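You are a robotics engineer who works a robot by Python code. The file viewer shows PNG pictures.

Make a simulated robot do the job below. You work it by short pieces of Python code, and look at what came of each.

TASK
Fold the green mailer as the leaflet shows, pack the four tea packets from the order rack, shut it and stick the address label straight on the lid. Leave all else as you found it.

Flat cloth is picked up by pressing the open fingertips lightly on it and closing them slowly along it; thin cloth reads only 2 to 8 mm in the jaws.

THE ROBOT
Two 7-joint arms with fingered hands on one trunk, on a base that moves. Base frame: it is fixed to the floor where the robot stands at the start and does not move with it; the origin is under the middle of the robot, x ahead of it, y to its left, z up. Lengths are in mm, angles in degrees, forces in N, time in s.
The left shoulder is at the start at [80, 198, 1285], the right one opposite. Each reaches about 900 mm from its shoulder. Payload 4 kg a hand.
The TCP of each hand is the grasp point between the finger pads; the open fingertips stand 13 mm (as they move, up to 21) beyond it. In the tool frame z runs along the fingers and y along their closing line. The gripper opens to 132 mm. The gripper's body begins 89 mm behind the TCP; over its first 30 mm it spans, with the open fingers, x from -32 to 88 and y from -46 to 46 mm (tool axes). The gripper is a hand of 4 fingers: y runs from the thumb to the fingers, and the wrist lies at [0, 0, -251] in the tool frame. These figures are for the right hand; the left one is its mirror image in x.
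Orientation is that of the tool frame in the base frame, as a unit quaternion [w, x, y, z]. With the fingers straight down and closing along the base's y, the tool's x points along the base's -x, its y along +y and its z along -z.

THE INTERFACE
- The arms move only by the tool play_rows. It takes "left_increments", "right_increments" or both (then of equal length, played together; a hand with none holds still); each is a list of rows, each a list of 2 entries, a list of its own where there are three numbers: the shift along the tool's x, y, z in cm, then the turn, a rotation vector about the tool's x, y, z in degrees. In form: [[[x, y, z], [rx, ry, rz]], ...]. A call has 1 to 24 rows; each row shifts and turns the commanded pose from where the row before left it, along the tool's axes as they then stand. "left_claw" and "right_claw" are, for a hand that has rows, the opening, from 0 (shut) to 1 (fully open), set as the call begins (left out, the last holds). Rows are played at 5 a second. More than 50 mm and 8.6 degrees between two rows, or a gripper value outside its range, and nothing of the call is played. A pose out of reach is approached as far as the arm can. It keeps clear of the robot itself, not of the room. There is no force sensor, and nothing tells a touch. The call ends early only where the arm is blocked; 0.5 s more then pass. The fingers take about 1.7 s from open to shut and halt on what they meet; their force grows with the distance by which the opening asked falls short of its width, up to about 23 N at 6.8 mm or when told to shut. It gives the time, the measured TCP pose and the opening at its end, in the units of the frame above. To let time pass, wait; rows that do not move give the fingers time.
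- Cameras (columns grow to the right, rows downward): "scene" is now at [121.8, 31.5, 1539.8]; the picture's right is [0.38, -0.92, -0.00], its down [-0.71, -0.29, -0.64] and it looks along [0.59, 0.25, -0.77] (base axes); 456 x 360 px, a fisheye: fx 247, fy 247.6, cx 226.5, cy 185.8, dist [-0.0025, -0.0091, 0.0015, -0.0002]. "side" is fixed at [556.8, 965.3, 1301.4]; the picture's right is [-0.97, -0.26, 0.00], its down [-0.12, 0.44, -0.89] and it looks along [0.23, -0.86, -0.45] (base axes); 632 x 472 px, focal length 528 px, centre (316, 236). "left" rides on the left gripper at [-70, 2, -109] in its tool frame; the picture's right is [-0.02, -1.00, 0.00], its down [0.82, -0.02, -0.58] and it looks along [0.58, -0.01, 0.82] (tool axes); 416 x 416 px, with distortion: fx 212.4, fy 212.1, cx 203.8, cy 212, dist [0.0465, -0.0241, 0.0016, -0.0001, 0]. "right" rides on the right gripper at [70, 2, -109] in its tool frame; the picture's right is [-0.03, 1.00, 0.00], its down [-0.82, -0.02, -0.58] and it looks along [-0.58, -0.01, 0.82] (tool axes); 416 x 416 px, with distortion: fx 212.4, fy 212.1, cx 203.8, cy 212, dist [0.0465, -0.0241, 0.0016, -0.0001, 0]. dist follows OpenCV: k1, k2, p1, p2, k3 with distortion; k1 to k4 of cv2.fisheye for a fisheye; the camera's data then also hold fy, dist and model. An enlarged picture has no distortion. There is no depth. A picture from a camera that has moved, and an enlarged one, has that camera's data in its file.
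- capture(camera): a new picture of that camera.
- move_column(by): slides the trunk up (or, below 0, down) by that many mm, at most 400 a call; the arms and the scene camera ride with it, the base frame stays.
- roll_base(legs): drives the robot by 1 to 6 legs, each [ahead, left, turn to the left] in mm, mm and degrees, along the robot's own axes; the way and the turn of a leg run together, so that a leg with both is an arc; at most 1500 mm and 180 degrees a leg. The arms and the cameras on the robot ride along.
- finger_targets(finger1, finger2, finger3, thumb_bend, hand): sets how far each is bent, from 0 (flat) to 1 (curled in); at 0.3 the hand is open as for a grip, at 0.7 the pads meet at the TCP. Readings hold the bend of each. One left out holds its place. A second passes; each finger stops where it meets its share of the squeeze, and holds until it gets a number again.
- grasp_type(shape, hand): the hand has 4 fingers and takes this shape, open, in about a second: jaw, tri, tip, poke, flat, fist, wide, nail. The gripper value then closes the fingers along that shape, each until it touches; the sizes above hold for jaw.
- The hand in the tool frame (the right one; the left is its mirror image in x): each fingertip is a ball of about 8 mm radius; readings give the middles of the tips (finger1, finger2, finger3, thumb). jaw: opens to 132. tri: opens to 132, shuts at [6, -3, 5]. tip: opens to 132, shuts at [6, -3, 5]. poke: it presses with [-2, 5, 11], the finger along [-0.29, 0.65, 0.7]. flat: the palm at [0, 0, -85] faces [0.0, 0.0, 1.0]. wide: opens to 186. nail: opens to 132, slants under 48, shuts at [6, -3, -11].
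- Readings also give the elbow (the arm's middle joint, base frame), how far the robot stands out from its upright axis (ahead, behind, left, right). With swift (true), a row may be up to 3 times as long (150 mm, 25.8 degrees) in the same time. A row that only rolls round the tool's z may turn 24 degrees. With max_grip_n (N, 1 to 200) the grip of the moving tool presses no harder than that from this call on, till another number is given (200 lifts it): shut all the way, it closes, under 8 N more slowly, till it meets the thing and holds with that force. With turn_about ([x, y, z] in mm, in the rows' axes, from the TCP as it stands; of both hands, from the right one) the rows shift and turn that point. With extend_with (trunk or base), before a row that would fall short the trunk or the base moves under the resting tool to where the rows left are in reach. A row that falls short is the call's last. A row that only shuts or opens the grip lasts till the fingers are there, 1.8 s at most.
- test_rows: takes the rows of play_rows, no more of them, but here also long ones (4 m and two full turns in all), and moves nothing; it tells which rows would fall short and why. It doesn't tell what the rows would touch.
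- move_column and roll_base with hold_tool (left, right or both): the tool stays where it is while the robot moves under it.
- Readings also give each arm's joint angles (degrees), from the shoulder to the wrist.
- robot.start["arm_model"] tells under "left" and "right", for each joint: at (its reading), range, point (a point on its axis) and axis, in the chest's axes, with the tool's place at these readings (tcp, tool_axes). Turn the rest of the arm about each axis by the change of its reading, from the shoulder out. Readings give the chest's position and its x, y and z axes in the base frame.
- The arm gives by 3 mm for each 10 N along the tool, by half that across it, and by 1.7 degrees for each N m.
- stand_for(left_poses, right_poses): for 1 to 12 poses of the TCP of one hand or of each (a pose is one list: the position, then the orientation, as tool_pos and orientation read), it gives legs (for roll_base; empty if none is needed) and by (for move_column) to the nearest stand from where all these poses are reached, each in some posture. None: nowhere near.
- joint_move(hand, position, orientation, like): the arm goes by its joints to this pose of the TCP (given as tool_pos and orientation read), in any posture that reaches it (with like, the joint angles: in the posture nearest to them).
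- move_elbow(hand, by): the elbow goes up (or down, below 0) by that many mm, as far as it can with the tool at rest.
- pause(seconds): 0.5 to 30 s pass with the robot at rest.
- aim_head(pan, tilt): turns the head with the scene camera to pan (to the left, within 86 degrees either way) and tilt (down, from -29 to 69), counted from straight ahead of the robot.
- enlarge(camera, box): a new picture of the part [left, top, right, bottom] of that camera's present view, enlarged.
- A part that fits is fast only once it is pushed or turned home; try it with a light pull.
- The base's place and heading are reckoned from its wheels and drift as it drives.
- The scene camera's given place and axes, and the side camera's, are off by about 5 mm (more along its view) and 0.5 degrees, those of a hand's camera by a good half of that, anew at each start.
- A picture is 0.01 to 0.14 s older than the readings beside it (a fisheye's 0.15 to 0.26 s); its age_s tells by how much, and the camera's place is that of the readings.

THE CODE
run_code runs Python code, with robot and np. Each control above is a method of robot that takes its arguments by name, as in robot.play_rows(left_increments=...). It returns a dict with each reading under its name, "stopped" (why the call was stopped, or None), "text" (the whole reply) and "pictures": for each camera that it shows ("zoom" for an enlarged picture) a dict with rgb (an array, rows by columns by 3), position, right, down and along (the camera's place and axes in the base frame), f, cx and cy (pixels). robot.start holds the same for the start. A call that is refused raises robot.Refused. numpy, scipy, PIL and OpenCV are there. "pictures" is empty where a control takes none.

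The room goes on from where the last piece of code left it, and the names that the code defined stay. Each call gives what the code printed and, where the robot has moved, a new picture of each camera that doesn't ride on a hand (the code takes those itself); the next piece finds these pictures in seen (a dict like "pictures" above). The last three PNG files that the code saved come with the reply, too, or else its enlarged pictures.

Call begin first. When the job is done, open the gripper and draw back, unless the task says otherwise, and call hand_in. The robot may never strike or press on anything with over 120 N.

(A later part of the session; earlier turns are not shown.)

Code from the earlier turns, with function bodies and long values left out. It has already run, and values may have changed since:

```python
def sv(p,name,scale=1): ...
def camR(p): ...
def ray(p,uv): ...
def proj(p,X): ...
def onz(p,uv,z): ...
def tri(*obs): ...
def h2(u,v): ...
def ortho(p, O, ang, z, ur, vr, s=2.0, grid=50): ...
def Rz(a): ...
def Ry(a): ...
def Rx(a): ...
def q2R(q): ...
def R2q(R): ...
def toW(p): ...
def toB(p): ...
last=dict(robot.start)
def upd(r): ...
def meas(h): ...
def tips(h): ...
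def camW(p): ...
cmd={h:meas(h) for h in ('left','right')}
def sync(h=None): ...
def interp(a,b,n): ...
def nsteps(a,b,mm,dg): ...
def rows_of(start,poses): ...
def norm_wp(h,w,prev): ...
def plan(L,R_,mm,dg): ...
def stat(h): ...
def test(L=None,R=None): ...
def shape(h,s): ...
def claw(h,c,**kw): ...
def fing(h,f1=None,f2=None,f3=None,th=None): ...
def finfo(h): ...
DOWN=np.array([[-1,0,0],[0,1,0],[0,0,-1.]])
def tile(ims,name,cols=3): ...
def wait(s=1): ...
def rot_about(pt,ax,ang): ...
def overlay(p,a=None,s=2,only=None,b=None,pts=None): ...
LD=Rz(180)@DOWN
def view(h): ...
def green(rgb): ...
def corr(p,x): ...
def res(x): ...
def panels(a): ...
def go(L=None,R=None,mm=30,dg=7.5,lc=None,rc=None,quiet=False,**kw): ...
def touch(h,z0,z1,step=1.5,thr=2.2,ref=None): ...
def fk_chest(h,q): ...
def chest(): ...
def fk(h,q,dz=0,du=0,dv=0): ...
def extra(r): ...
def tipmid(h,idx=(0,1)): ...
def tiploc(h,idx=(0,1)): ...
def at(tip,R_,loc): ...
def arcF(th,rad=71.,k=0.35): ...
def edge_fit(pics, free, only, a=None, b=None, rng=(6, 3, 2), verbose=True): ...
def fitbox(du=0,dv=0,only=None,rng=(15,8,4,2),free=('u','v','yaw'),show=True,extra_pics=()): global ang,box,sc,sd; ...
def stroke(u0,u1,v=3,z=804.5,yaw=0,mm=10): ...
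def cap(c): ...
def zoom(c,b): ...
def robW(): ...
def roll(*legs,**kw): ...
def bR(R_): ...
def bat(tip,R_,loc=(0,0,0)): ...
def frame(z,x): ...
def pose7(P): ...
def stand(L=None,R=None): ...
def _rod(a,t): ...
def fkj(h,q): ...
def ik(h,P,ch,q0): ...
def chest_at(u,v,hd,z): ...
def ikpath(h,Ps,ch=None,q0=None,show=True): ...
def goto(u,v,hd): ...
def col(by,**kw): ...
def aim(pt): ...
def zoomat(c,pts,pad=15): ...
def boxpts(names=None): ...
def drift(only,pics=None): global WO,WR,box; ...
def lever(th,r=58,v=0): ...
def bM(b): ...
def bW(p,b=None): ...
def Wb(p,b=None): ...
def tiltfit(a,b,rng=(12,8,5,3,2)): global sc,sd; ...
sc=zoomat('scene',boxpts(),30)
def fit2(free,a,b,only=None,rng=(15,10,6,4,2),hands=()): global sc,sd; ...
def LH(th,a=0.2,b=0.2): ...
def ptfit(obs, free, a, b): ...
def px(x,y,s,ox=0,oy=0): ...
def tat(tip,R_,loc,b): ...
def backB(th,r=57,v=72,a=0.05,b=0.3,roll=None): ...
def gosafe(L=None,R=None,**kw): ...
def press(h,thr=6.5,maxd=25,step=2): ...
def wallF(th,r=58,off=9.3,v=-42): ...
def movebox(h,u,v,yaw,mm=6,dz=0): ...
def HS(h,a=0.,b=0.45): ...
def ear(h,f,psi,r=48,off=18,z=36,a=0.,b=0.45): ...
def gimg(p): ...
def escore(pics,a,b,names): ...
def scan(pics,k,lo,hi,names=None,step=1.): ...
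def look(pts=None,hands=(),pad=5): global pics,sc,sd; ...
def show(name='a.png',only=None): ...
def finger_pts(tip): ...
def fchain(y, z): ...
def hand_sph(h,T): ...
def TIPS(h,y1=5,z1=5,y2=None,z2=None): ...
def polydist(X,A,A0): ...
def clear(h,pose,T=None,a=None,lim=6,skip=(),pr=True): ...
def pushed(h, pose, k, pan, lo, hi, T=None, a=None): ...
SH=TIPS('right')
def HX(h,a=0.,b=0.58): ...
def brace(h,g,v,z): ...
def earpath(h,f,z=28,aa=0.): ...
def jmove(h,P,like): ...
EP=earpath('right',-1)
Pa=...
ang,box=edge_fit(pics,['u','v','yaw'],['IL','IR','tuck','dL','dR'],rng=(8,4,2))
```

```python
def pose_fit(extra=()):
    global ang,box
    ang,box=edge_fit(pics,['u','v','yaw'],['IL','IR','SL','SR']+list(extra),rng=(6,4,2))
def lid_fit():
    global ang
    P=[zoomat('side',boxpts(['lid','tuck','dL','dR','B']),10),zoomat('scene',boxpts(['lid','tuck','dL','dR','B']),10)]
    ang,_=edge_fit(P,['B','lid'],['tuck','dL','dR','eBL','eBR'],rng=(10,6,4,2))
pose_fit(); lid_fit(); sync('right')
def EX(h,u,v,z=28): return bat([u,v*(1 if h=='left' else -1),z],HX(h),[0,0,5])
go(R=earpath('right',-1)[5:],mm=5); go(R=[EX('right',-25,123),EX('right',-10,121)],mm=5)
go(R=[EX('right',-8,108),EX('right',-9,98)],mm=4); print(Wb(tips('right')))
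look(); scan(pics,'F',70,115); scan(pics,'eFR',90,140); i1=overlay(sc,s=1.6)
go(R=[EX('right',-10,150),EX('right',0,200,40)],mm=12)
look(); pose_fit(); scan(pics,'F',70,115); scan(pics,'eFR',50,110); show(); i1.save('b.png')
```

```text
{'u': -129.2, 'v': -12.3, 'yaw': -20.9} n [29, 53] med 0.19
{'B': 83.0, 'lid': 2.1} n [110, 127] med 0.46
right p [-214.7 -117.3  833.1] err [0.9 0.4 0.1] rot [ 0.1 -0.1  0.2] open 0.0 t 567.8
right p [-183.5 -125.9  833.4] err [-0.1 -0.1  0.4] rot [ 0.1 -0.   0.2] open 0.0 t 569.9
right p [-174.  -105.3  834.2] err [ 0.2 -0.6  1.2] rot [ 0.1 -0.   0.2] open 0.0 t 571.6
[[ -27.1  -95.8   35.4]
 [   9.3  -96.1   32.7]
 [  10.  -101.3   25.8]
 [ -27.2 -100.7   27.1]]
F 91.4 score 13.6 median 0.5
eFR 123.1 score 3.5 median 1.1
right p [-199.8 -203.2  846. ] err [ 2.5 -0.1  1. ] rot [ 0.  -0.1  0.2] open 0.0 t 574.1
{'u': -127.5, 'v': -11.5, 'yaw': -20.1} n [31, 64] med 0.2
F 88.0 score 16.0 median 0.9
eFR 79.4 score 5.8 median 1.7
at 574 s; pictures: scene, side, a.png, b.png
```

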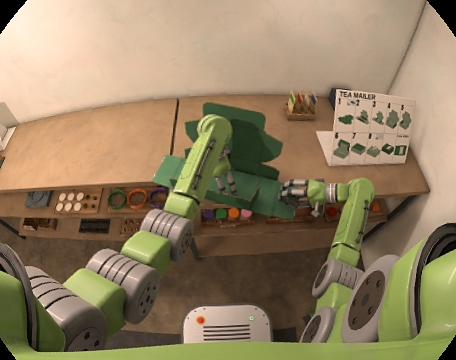

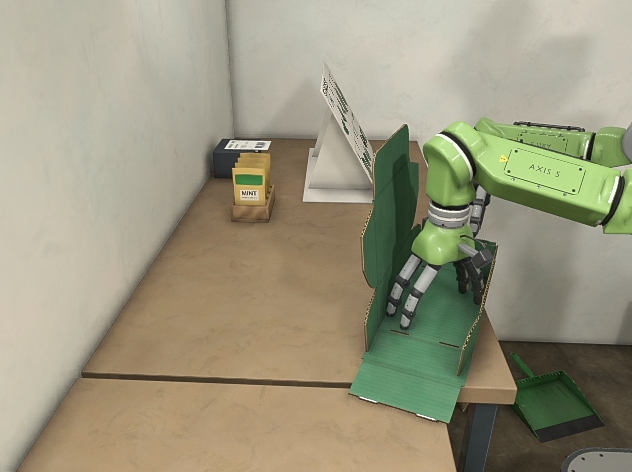

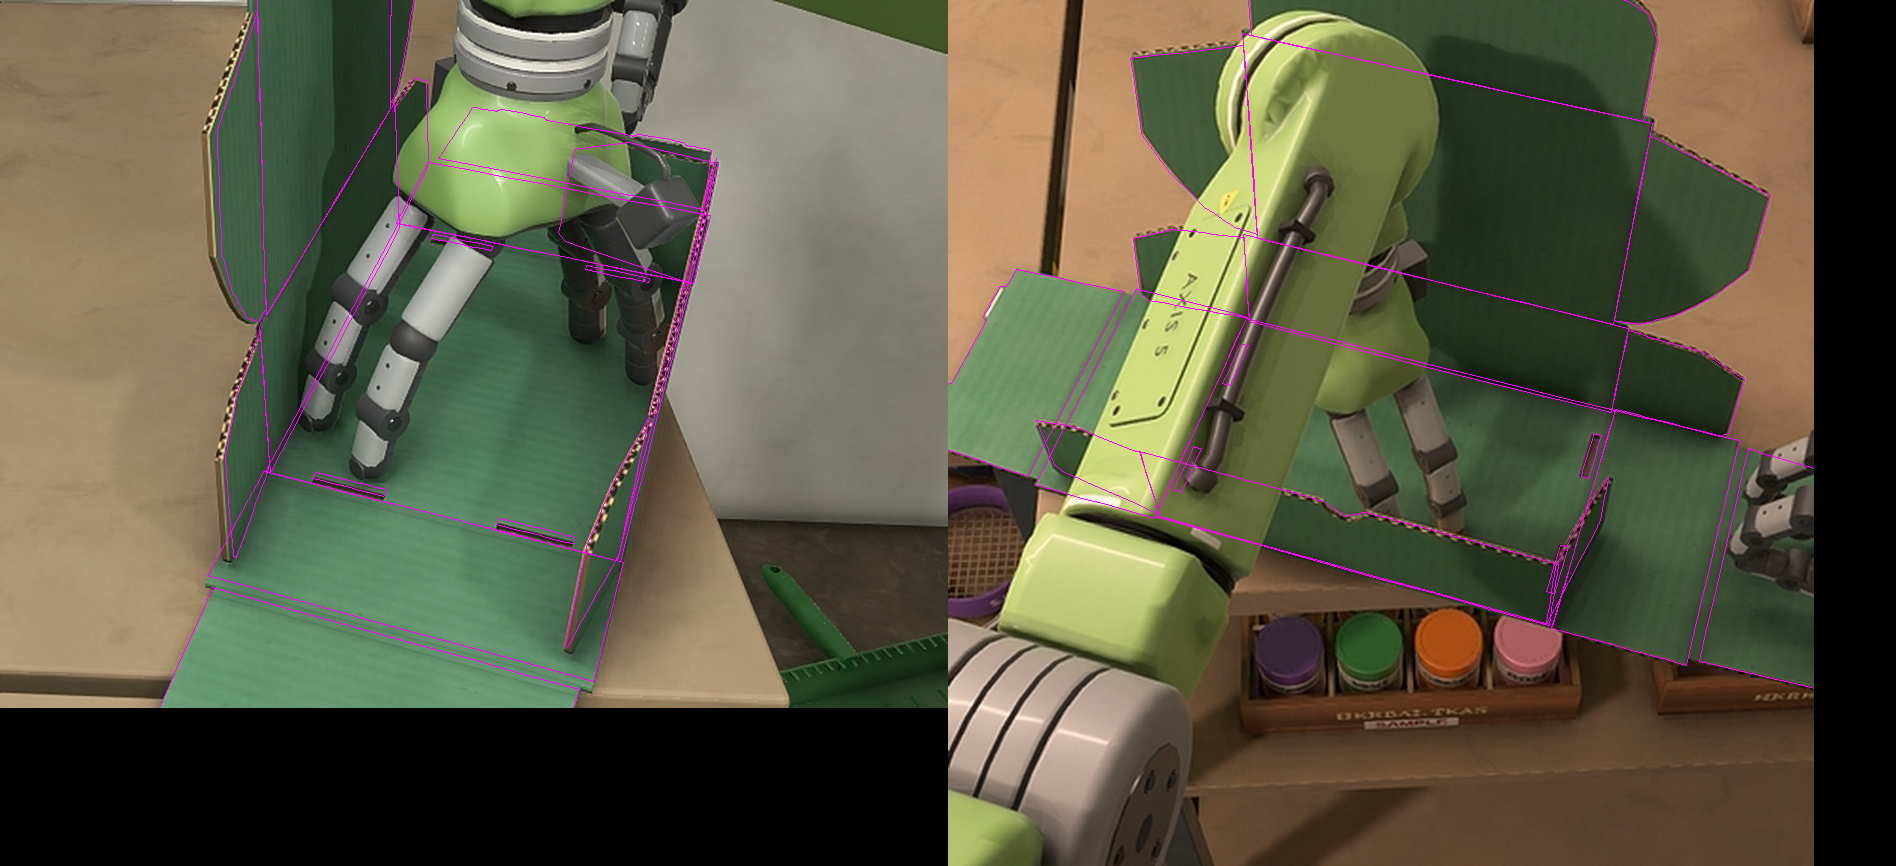

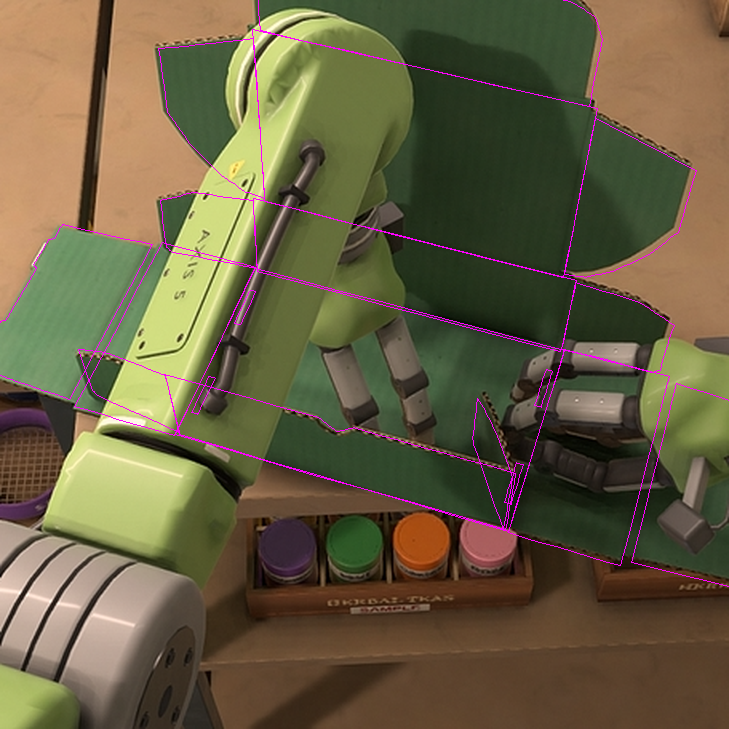

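```python
def rebrace(h,g,v):
    k=h[0].upper(); c=k.lower()+'c'
    go(**{k:[(cmd[h][0]+[0,0,22],None)]},mm=8,quiet=True); sync(h)
    go(**{k:[(cmd[h][0],None)],c:0.75},quiet=True); go(**{k:[brace(h,g,v,18)]},quiet=True); sync(h)
    go(**{k:[brace(h,g,v,13)],c:1.0},quiet=True); wait(0.7); press(h,8); print(Wb(tips(h)))
rebrace('left',38,25)
look(); pose_fit()
EP=earpath('right',1)
Pa=[EX('right',60,235,45),EX('right',125,225,40),EP[0]]
for P_ in Pa: clear('right',P_,SH,lim=10)
gosafe(R=Pa,mm=20); sync('right'); go(R=EP[1:5],mm=5); stat('left')
look(); pose_fit(); lid_fit(); scan(pics,'eBR',10,70); show()
```

```text
[(818.5, -0.6), (816.5, -0.3), (814.5, 1.2), (812.5, 2.7), (810.5, 5.6), (808.5, 7.2), (806.5, 8.4)]
[[ 33.3 -46.6   7.9]
 [ 61.4 -24.7   6.8]
 [-30.3  94.    7.7]
 [-59.   70.8   7. ]]
{'u': -127.9, 'v': -11.0, 'yaw': -20.2} n [33, 65] med 0.27
  
  
  table 7.1 f3mid 
right p [ -68.6 -207.1  833.6] err [1.5 0.2 0.6] rot [ 0.4 -0.1  0.2] open 0.0 t 588.8
right p [-122.9 -180.1  832.6] err [-1.1 -0.3 -0.4] rot [-0.3  0.1  0.1] open 0.0 t 592.6
left p [-117.9    9.6  815.6] err [ 1.  -2.4  9.1] rot [ 0.  -0.5 -0. ] open 131.9 t 592.6
{'u': -127.7, 'v': -10.9, 'yaw': -20.2} n [36, 59] med 0.27
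{'B': 91.6, 'lid': -8.0} n [28, 31] med 0.76
eBR 47.4 score 6.9 median 0.2
at 593 s; pictures: scene, side, a.png
```

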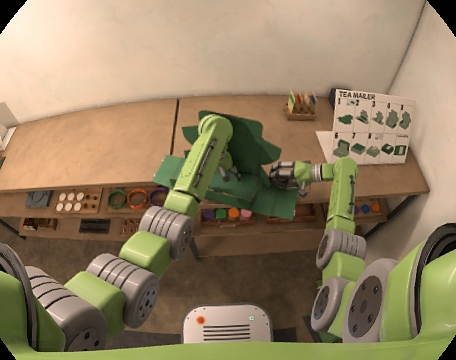

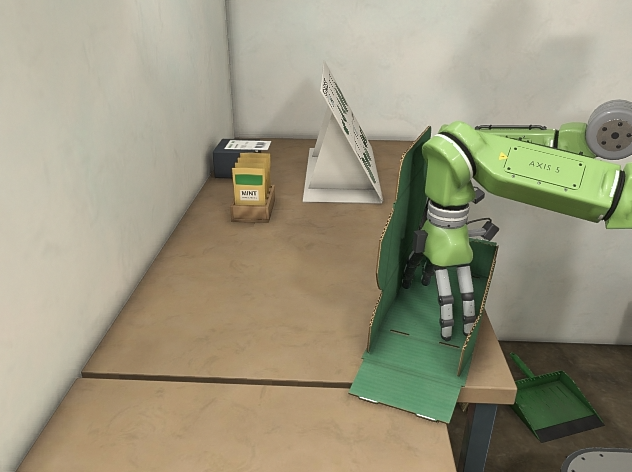

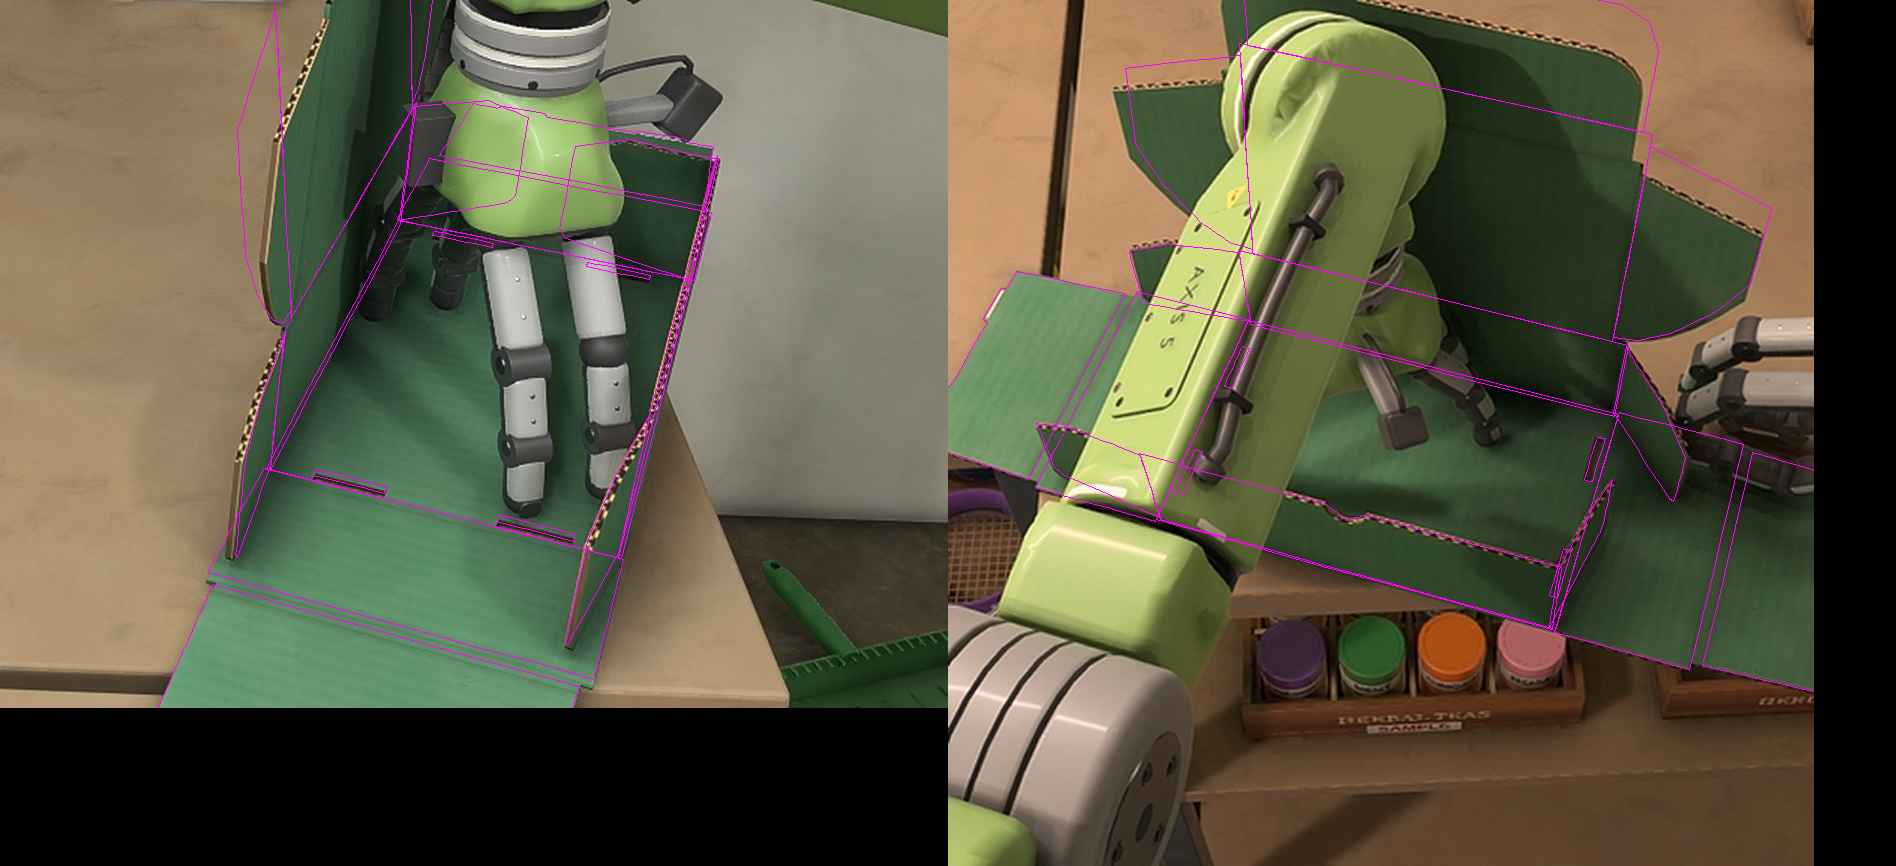

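```python
go(R=EP[5:],mm=5)
go(R=[EX('right',50,165),EX('right',20,195,32)],mm=12)
ang.update(B=88,lid=2)
look(); pose_fit(); lid_fit(); scan(pics,'F',70,115); scan(pics,'eBR',30,90); scan(pics,'eFR',60,100); show()
```

```text
right p [-133.7 -147.   834.4] err [-1.5  0.1  1.4] rot [-0.3  0.1  0.1] open 0.0 t 594.7
right p [-177.5 -204.7  837.5] err [0.1 0.2 0.5] rot [-0.3 -0.   0.1] open 0.0 t 596.9
{'u': -127.8, 'v': -10.8, 'yaw': -20.2} n [37, 69] med 0.23
{'B': 86.0, 'lid': 1.9} n [105, 114] med 0.47
F 88.0 score 18.0 median 0.3
eBR 55.9 score 5.2 median 0.9
eFR 79.4 score 5.3 median 1.9
at 597 s; pictures: scene, side, a.png
```

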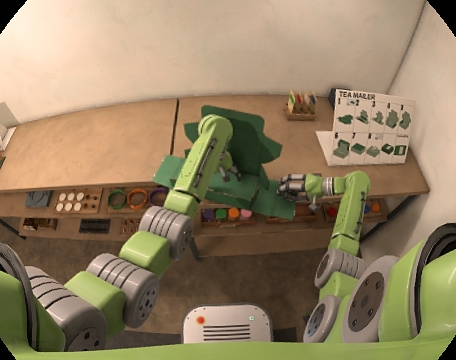

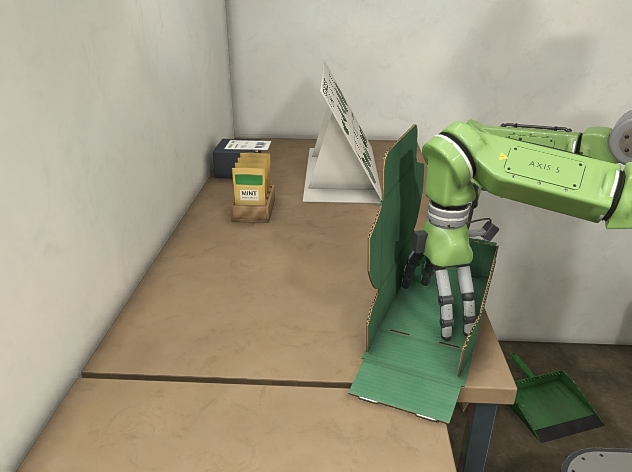

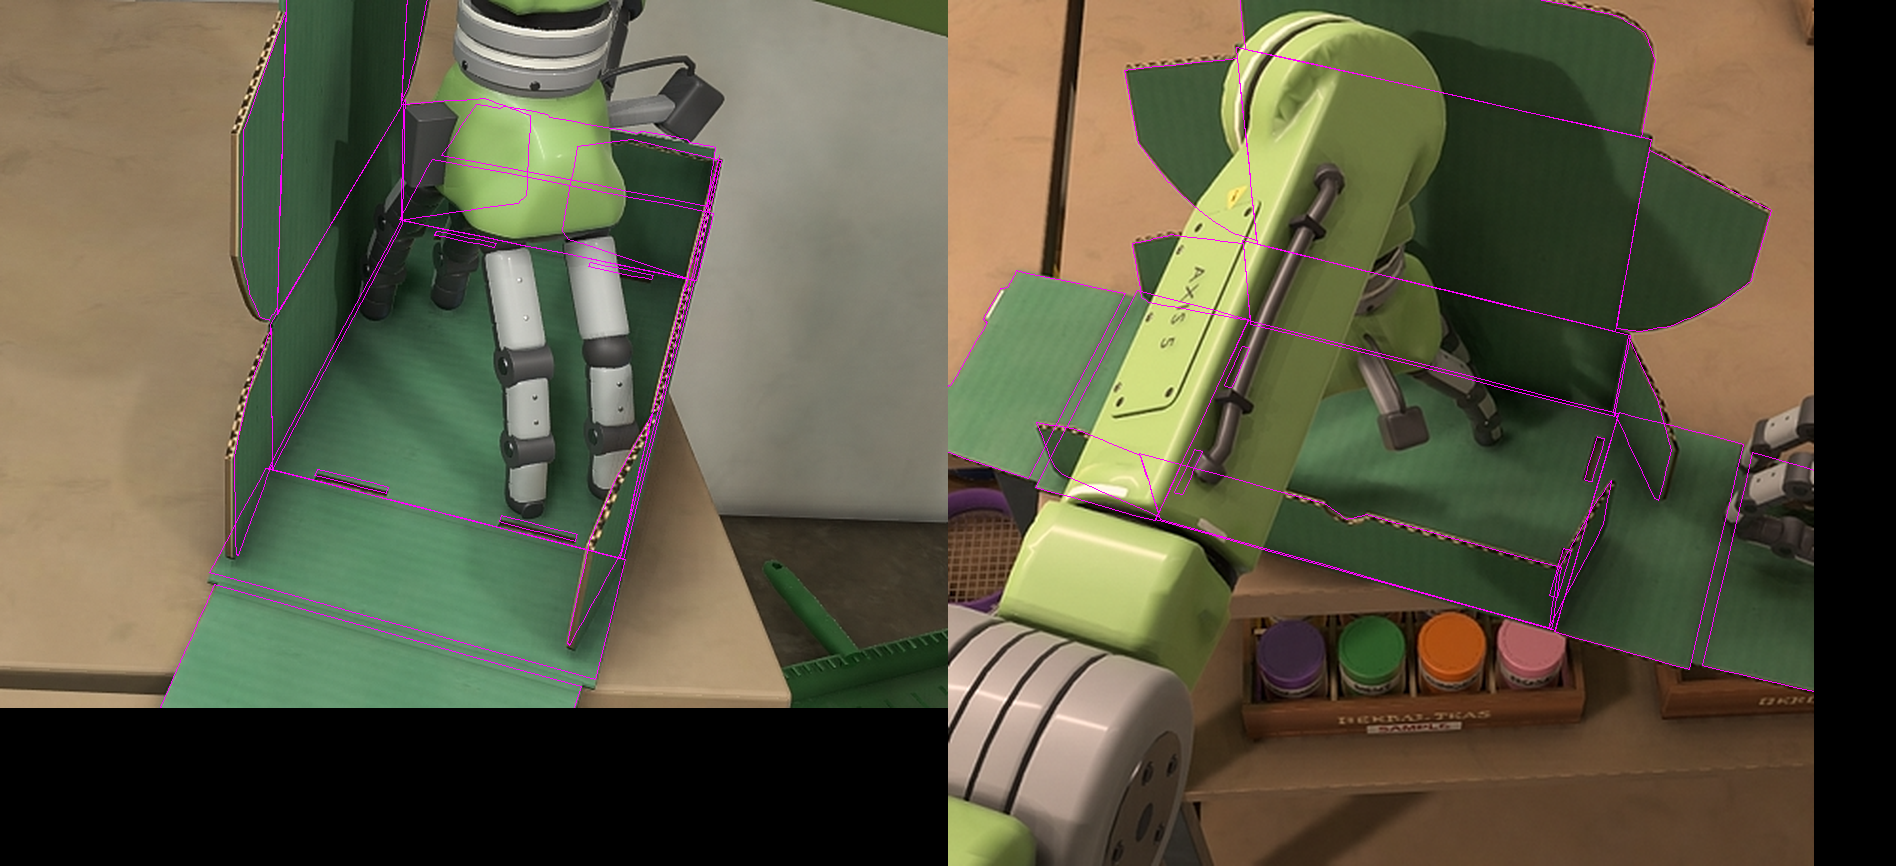

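```python
for u,v in((5,160),(4,140),(2,120),(1,100),(0,85),(0,80),(0,76)):
    P_=EX('right',u,v); print(u,v,pushed('right',P_,'eFR','eFR',0,170),pushed('right',P_,'eBR','eBR',0,170))
sync('right')
go(R=[EX('right',6,170),EX('right',4,140),EX('right',2,120),EX('right',1,100)],mm=6)
go(R=[EX('right',0.5,81)],mm=4); print(Wb(tips('right')))
look(); scan(pics,'F',70,115); lid_fit(); scan(pics,'eFR',100,150); scan(pics,'eBR',100,150); show()
```

```text
5 160 (np.float64(57.0), 'f1mid', array([ -18., -149.,   55.]), array([-0.4,  0.9, -0.1])) (np.float64(56.0), 'f2mid', array([  20., -150.,   54.]), array([-0.3,  1. ,  0. ]))
4 140 (np.float64(75.0), 'f1mid', array([ -12., -129.,   56.]), array([0.3, 1. , 0. ])) (np.float64(73.0), 'f2mid', array([  19., -129.,   54.]), array([-0.3,  1. ,  0. ]))
2 120 (np.float64(94.0), 'f1mid', array([ -17., -108.,   56.]), array([-0.1,  1. , -0. ])) (np.float64(93.0), 'f2distTIP', array([  20., -109.,   32.]), array([ 0.1,  1. , -0. ]))
1 100 (np.float64(114.0), 'f1mid', array([-22., -88.,  56.]), array([-0.4,  0.9, -0. ])) (np.float64(113.0), 'f2distTIP', array([ 22., -90.,  31.]), array([ 0.4,  0.9, -0. ]))
0 85 (np.float64(126.0), 'f1mid', array([-24., -75.,  56.]), array([-0.6,  0.8, -0. ])) (np.float64(125.0), 'f2distTIP', array([ 23., -76.,  31.]), array([ 0.6,  0.8, -0. ]))
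0 80 (np.float64(130.0), 'f1mid', array([-25., -70.,  56.]), array([-0.6,  0.8, -0. ])) (np.float64(129.0), 'f2distTIP', array([ 24., -71.,  31.]), array([ 0.6,  0.8, -0. ]))
0 76 (np.float64(133.0), 'f1dist', array([-25., -66.,  52.]), array([-0.7,  0.7, -0. ])) (np.float64(131.0), 'f2distTIP', array([ 24., -68.,  31.]), array([ 0.7,  0.7, -0. ]))
right p [-164.5 -109.9  833.5] err [-1.6 -0.9  0.5] rot [-0.1  0.1 -0.1] open 0.0 t 601.0
right p [-156.9  -92.5  832.9] err [-0.1 -1.4 -0.1] rot [-0.1  0.1 -0.1] open 0.0 t 602.4
[[-17.6 -79.5  34.1]
 [ 18.8 -80.1  31.4]
 [ 19.5 -85.3  24.5]
 [-17.7 -84.5  25.8]]
F 88.0 score 15.0 median 0.7
{'B': 82.3, 'lid': 2.2} n [103, 118] med 0.49
eFR 132.4 score 5.1 median 1.1
eBR 126.9 score 6.7 median 1.3
at 602 s; pictures: scene, side, a.png
```

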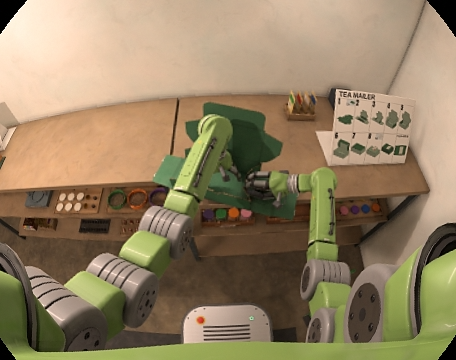

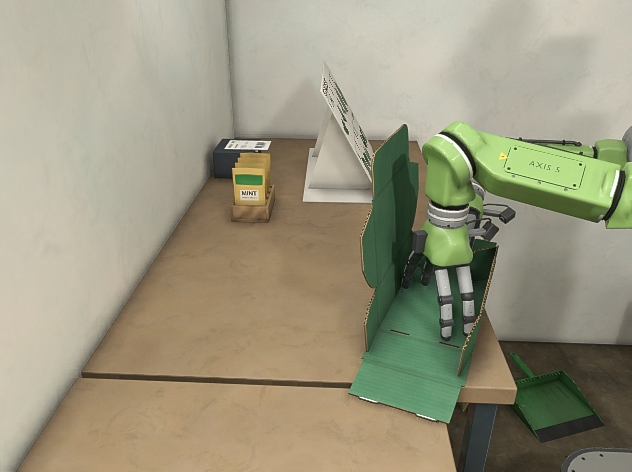

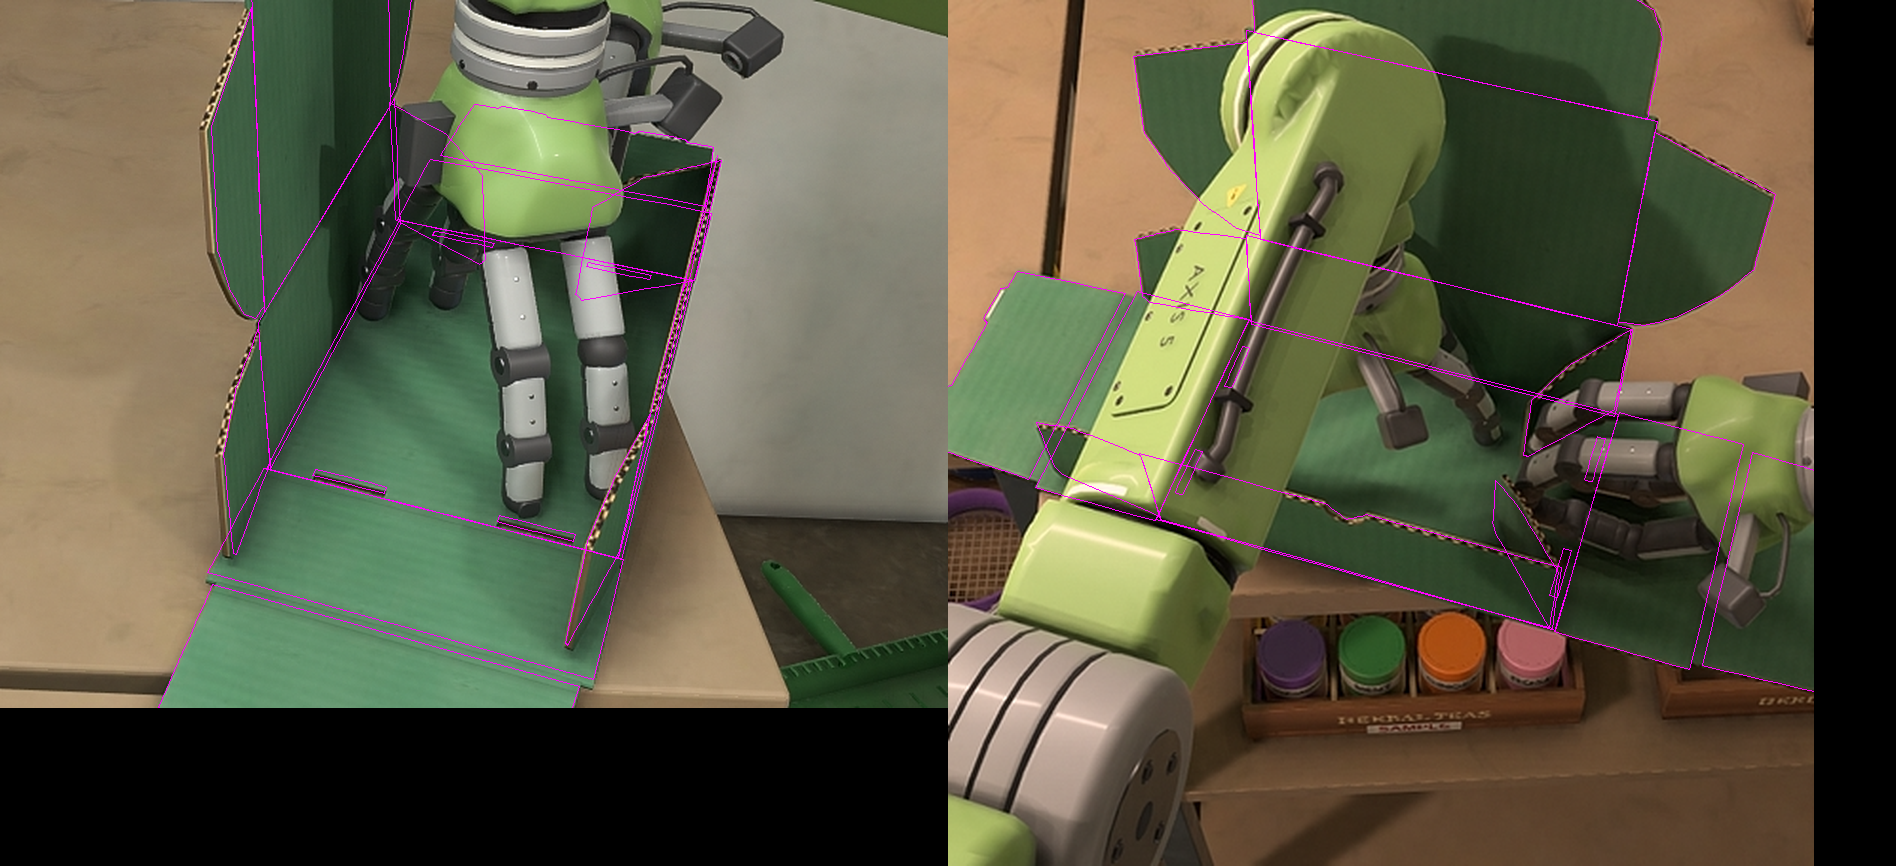

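```python
go(R=[EX('right',3,77)],mm=2); wait(0.5)
go(R=[EX('right',1,100),EX('right',1,150),EX('right',0,200,45)],mm=10); wait(0.5)
look(hands=['right']); pose_fit(); lid_fit(); scan(pics,'F',70,115); scan(pics,'eBR',70,110); scan(pics,'eFR',70,110); show()
```

```text
right p [-153.4  -89.4  832.7] err [-0.4 -1.2 -0.3] rot [-0.1  0.1 -0.1] open 0.0 t 603.4
right p [-200.  -203.7  849.4] err [-1.6 -1.1 -0.6] rot [-0.1  0.1 -0.1] open 0.0 t 607.1
{'u': -127.8, 'v': -11.1, 'yaw': -20.2} n [38, 70, 18] med 0.3
{'B': 81.3, 'lid': 2.4} n [106, 114] med 0.5
F 89.0 score 17.4 median 2.0
eBR 92.0 score 4.6 median 1.2
eFR 97.1 score 3.9 median 1.4
at 608 s; pictures: scene, side, a.png
```

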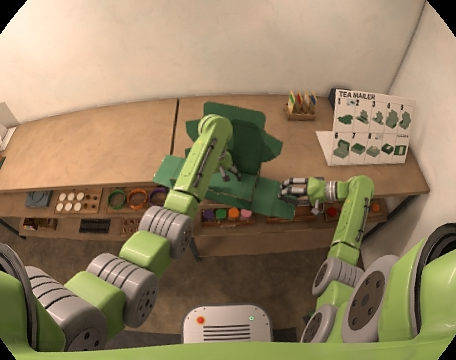

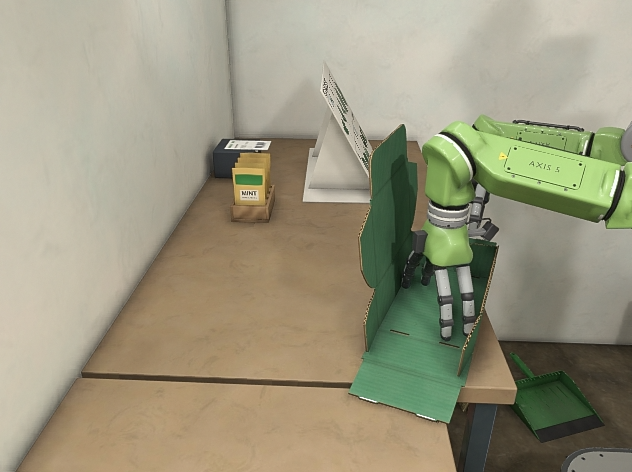

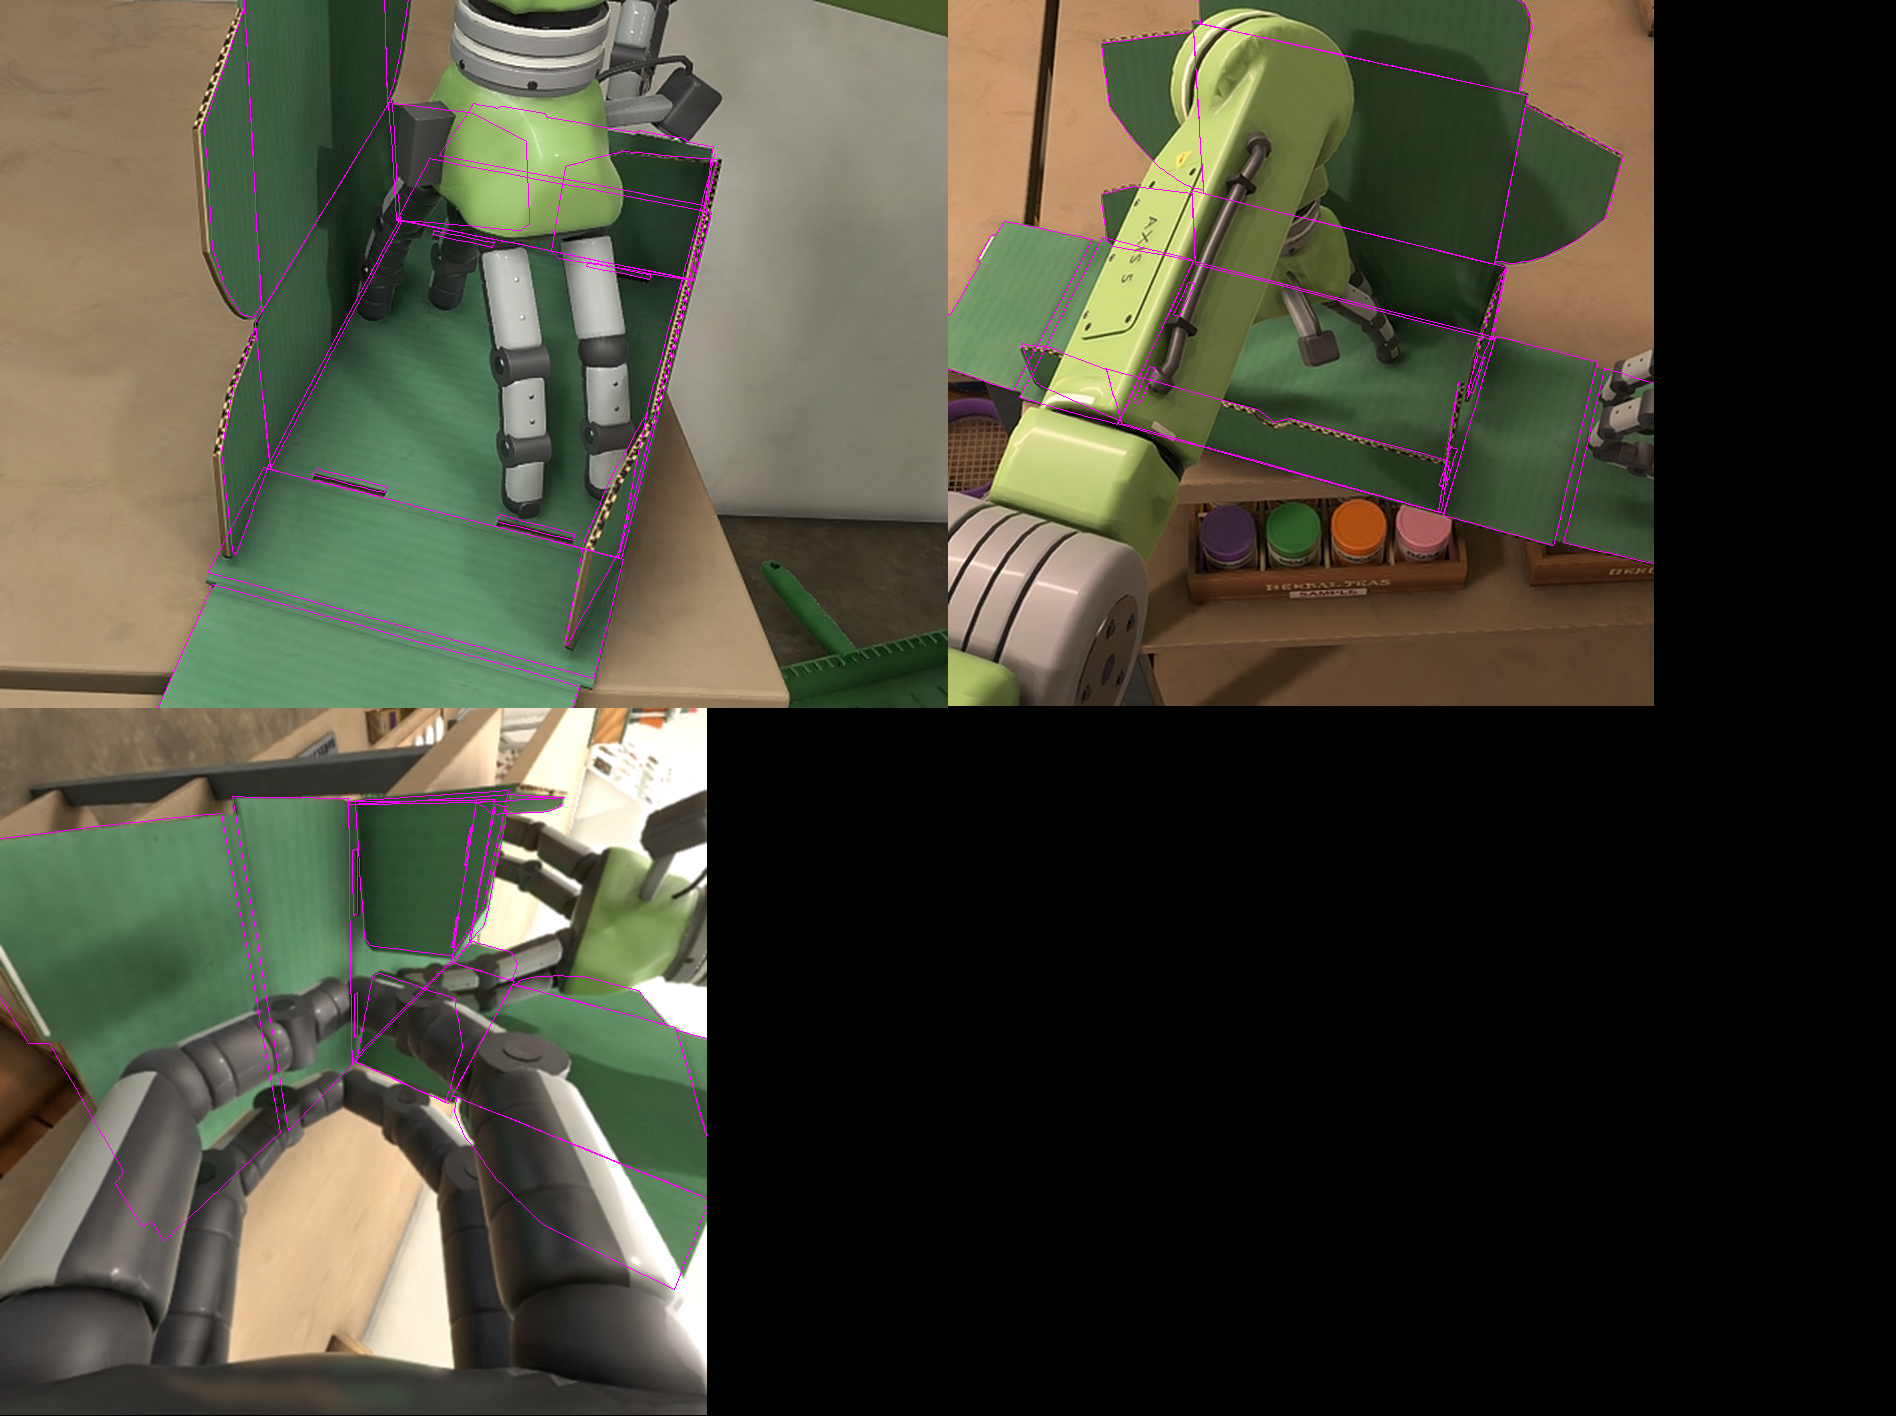

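```python
go(R=[bat([-20,-230,130],HX('right',0,1.0),[0,0,5]),([-200,-260,960],frame([0.1,.7,-1],[-1,0,0]))],mm=20); sync('right')
go(L=[(cmd['left'][0]+[0,0,12],None)],mm=4); print(Wb(tips('left'))[:,2]); sync('left')
p,R_=cmd['left']; test(L=[(p,Rz(27)@R_)])
movebox('left',-134,-11,7,mm=4)
box.update(yaw=4); look(); ang,box=edge_fit(pics,['u','v','yaw'],['IL','IR','SL','SR'],rng=(20,12,6,4,2)); print(Wb(tips('left'))); show()
```

```text
right p [-201.6 -259.   960.8] err [-1.6  1.   0.8] rot [ 0.1  0.2 -0.1] open 0.0 t 609.9
left p [-119.4   10.9  818.6] err [-0.5 -1.1  0.1] rot [-0.3 -0.4 -0. ] open 131.2 t 611.0
[ 9.8 11.9  9.1  9.3]
every row is in reach
left fingertips at the last pose, as now bent (base frame): [[600.0, 173.0, 812.0], [621.0, 202.0, 813.0], [497.0, 281.0, 811.0], [477.0, 250.0, 811.0]]
left p [-137.3   14.2  818.9] err [-0.7  1.9  0.3] rot [ 0.3  0.4 -0.4] open 131.2 t 614.3
{'u': -134.4, 'v': -11.7, 'yaw': 3.6} n [53, 49] med 0.51
[[ 34.  -42.4  11.5]
 [ 61.2 -18.2  10.5]
 [-36.   94.   11.7]
 [-63.2  70.3  10.5]]
at 614 s; pictures: scene, side, a.png
```

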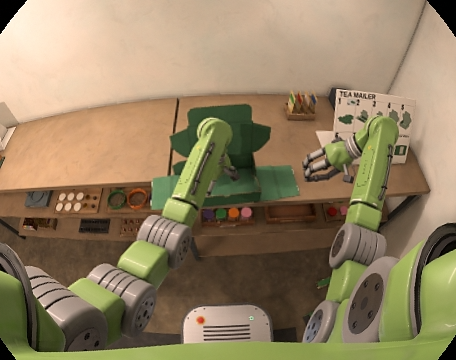

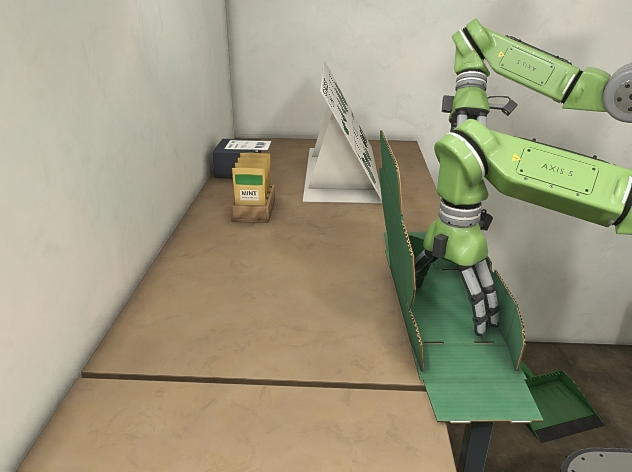

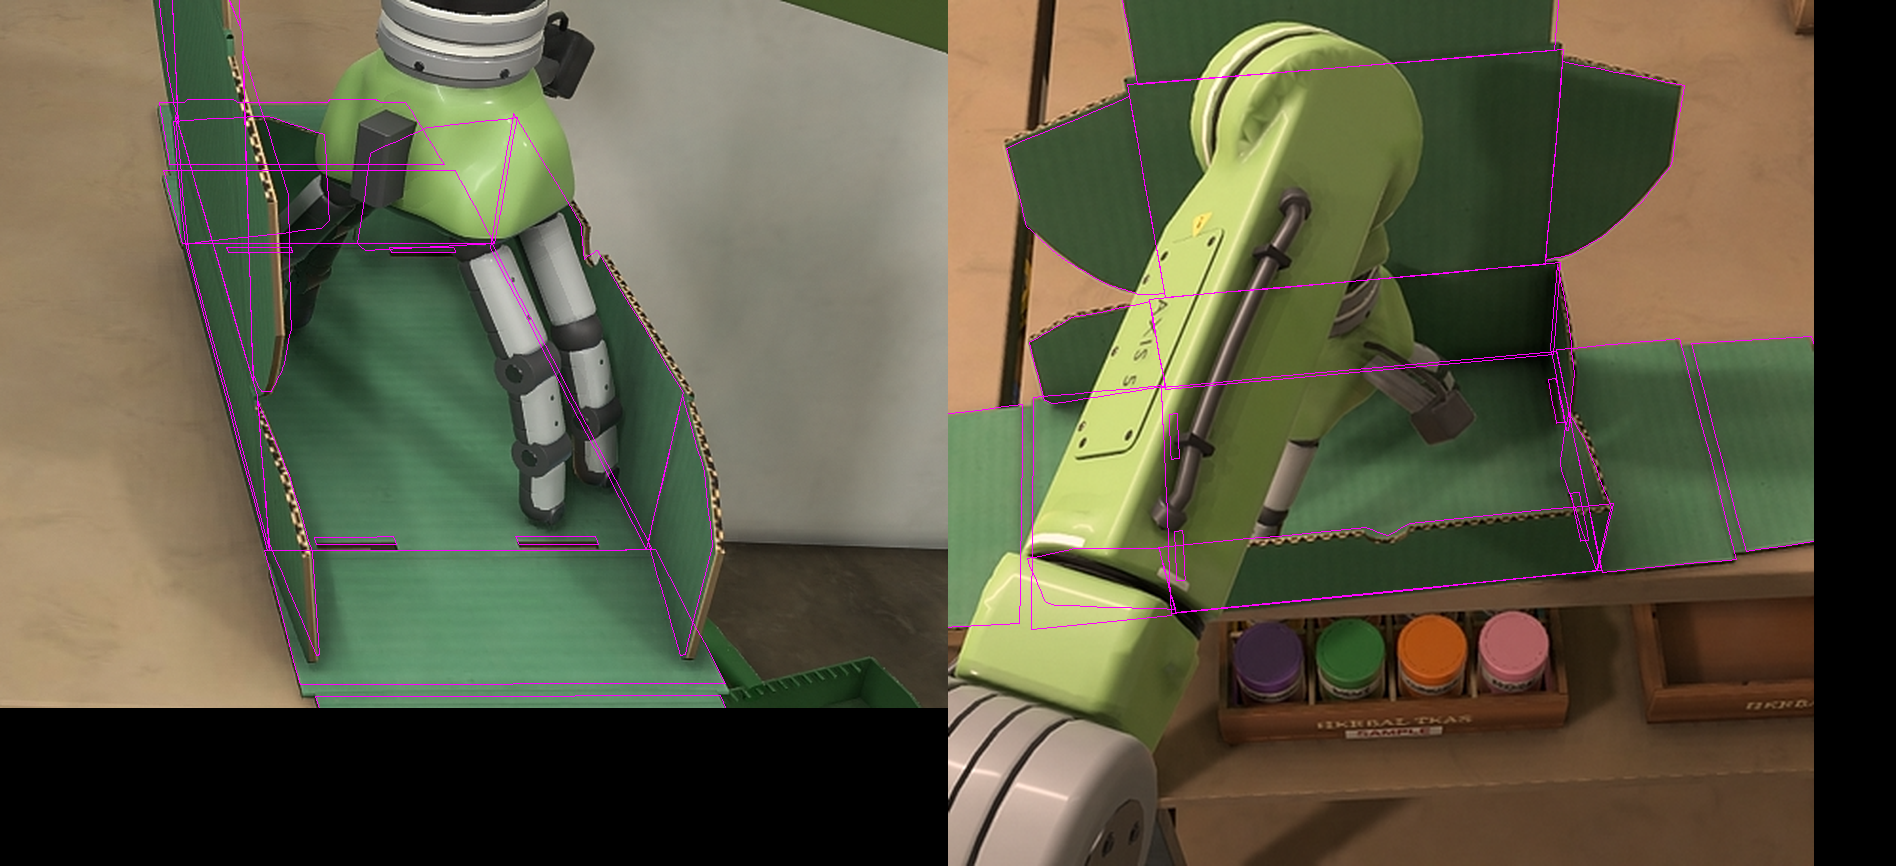

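```python
go(L=[(cmd['left'][0]+[0,0,8],None)],lc=0.7); go(L=[(cmd['left'][0]+[0,0,85],None)],mm=15)
gosafe(L=[bat([-25,110,135],Rz(0)@LD),bat([-30,230,120],HX('left',0,1.2),[0,0,5])],lc=0); sync()
gosafe(R=[bat([-20,-130,140],Rx(15)@Rz(20)@DOWN),brace('right',38,-20,105)],rc=0.75); wait(1); sync('right')
look(); pose_fit(); lid_fit()
go(R=[brace('right',38,-20,14)],mm=15); sync('right'); go(R=[brace('right',38,-20,13)],rc=1.0); wait(1); press('right',8); print(Wb(tips('right')))
look(); pose_fit(); scan(pics,'F',70,115); show()
```

```text
left p [-135.4   13.6  825.9] err [ 1.2  1.2 -0.7] rot [ 0.3  0.3 -0.2] open 109.8 t 615.0
left p [-135.    13.3  910.7] err [ 1.5  0.9 -0.9] rot [ 0.3  0.3 -0.2] open 88.8 t 616.8
left p [-179.6  219.2  924.5] err [-0.6  0.1 -1.8] rot [ 0.3  0.4 -0.1] open 0.0 t 620.4
right p [-136.2  -30.6  910.9] err [-3.   1.  -1.6] rot [-0.1  0.1  0. ] open 95.2 t 623.5
{'u': -134.0, 'v': -11.5, 'yaw': 4.6} n [55, 36] med 0.41
{'B': 81.3, 'lid': 0.2} n [66, 76] med 0.52
right p [-131.8  -33.6  820.8] err [ 0.6 -2.1 -0.7] rot [0.1 0.1 0.1] open 95.2 t 626.2
right p [-132.4  -31.6  821.8] err [-0.  -0.1  1.3] rot [-0.  -0.4  0.1] open 126.6 t 626.9
[(818.5, 1.2), (816.5, 1.2), (814.5, 2.7), (812.5, 3.1), (810.5, 3.4), (808.5, 5.4), (806.5, 7.0), (804.5, 9.4)]
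[[-59.2  28.7   6.4]
 [-30.3  51.    5.8]
 [ 60.7 -66.    6.9]
 [ 31.8 -89.4   5.8]]
{'u': -134.0, 'v': -11.8, 'yaw': 4.6} n [43, 48] med 0.53
F 87.2 score 21.8 median 0.3
at 633 s; pictures: scene, side, a.png
```

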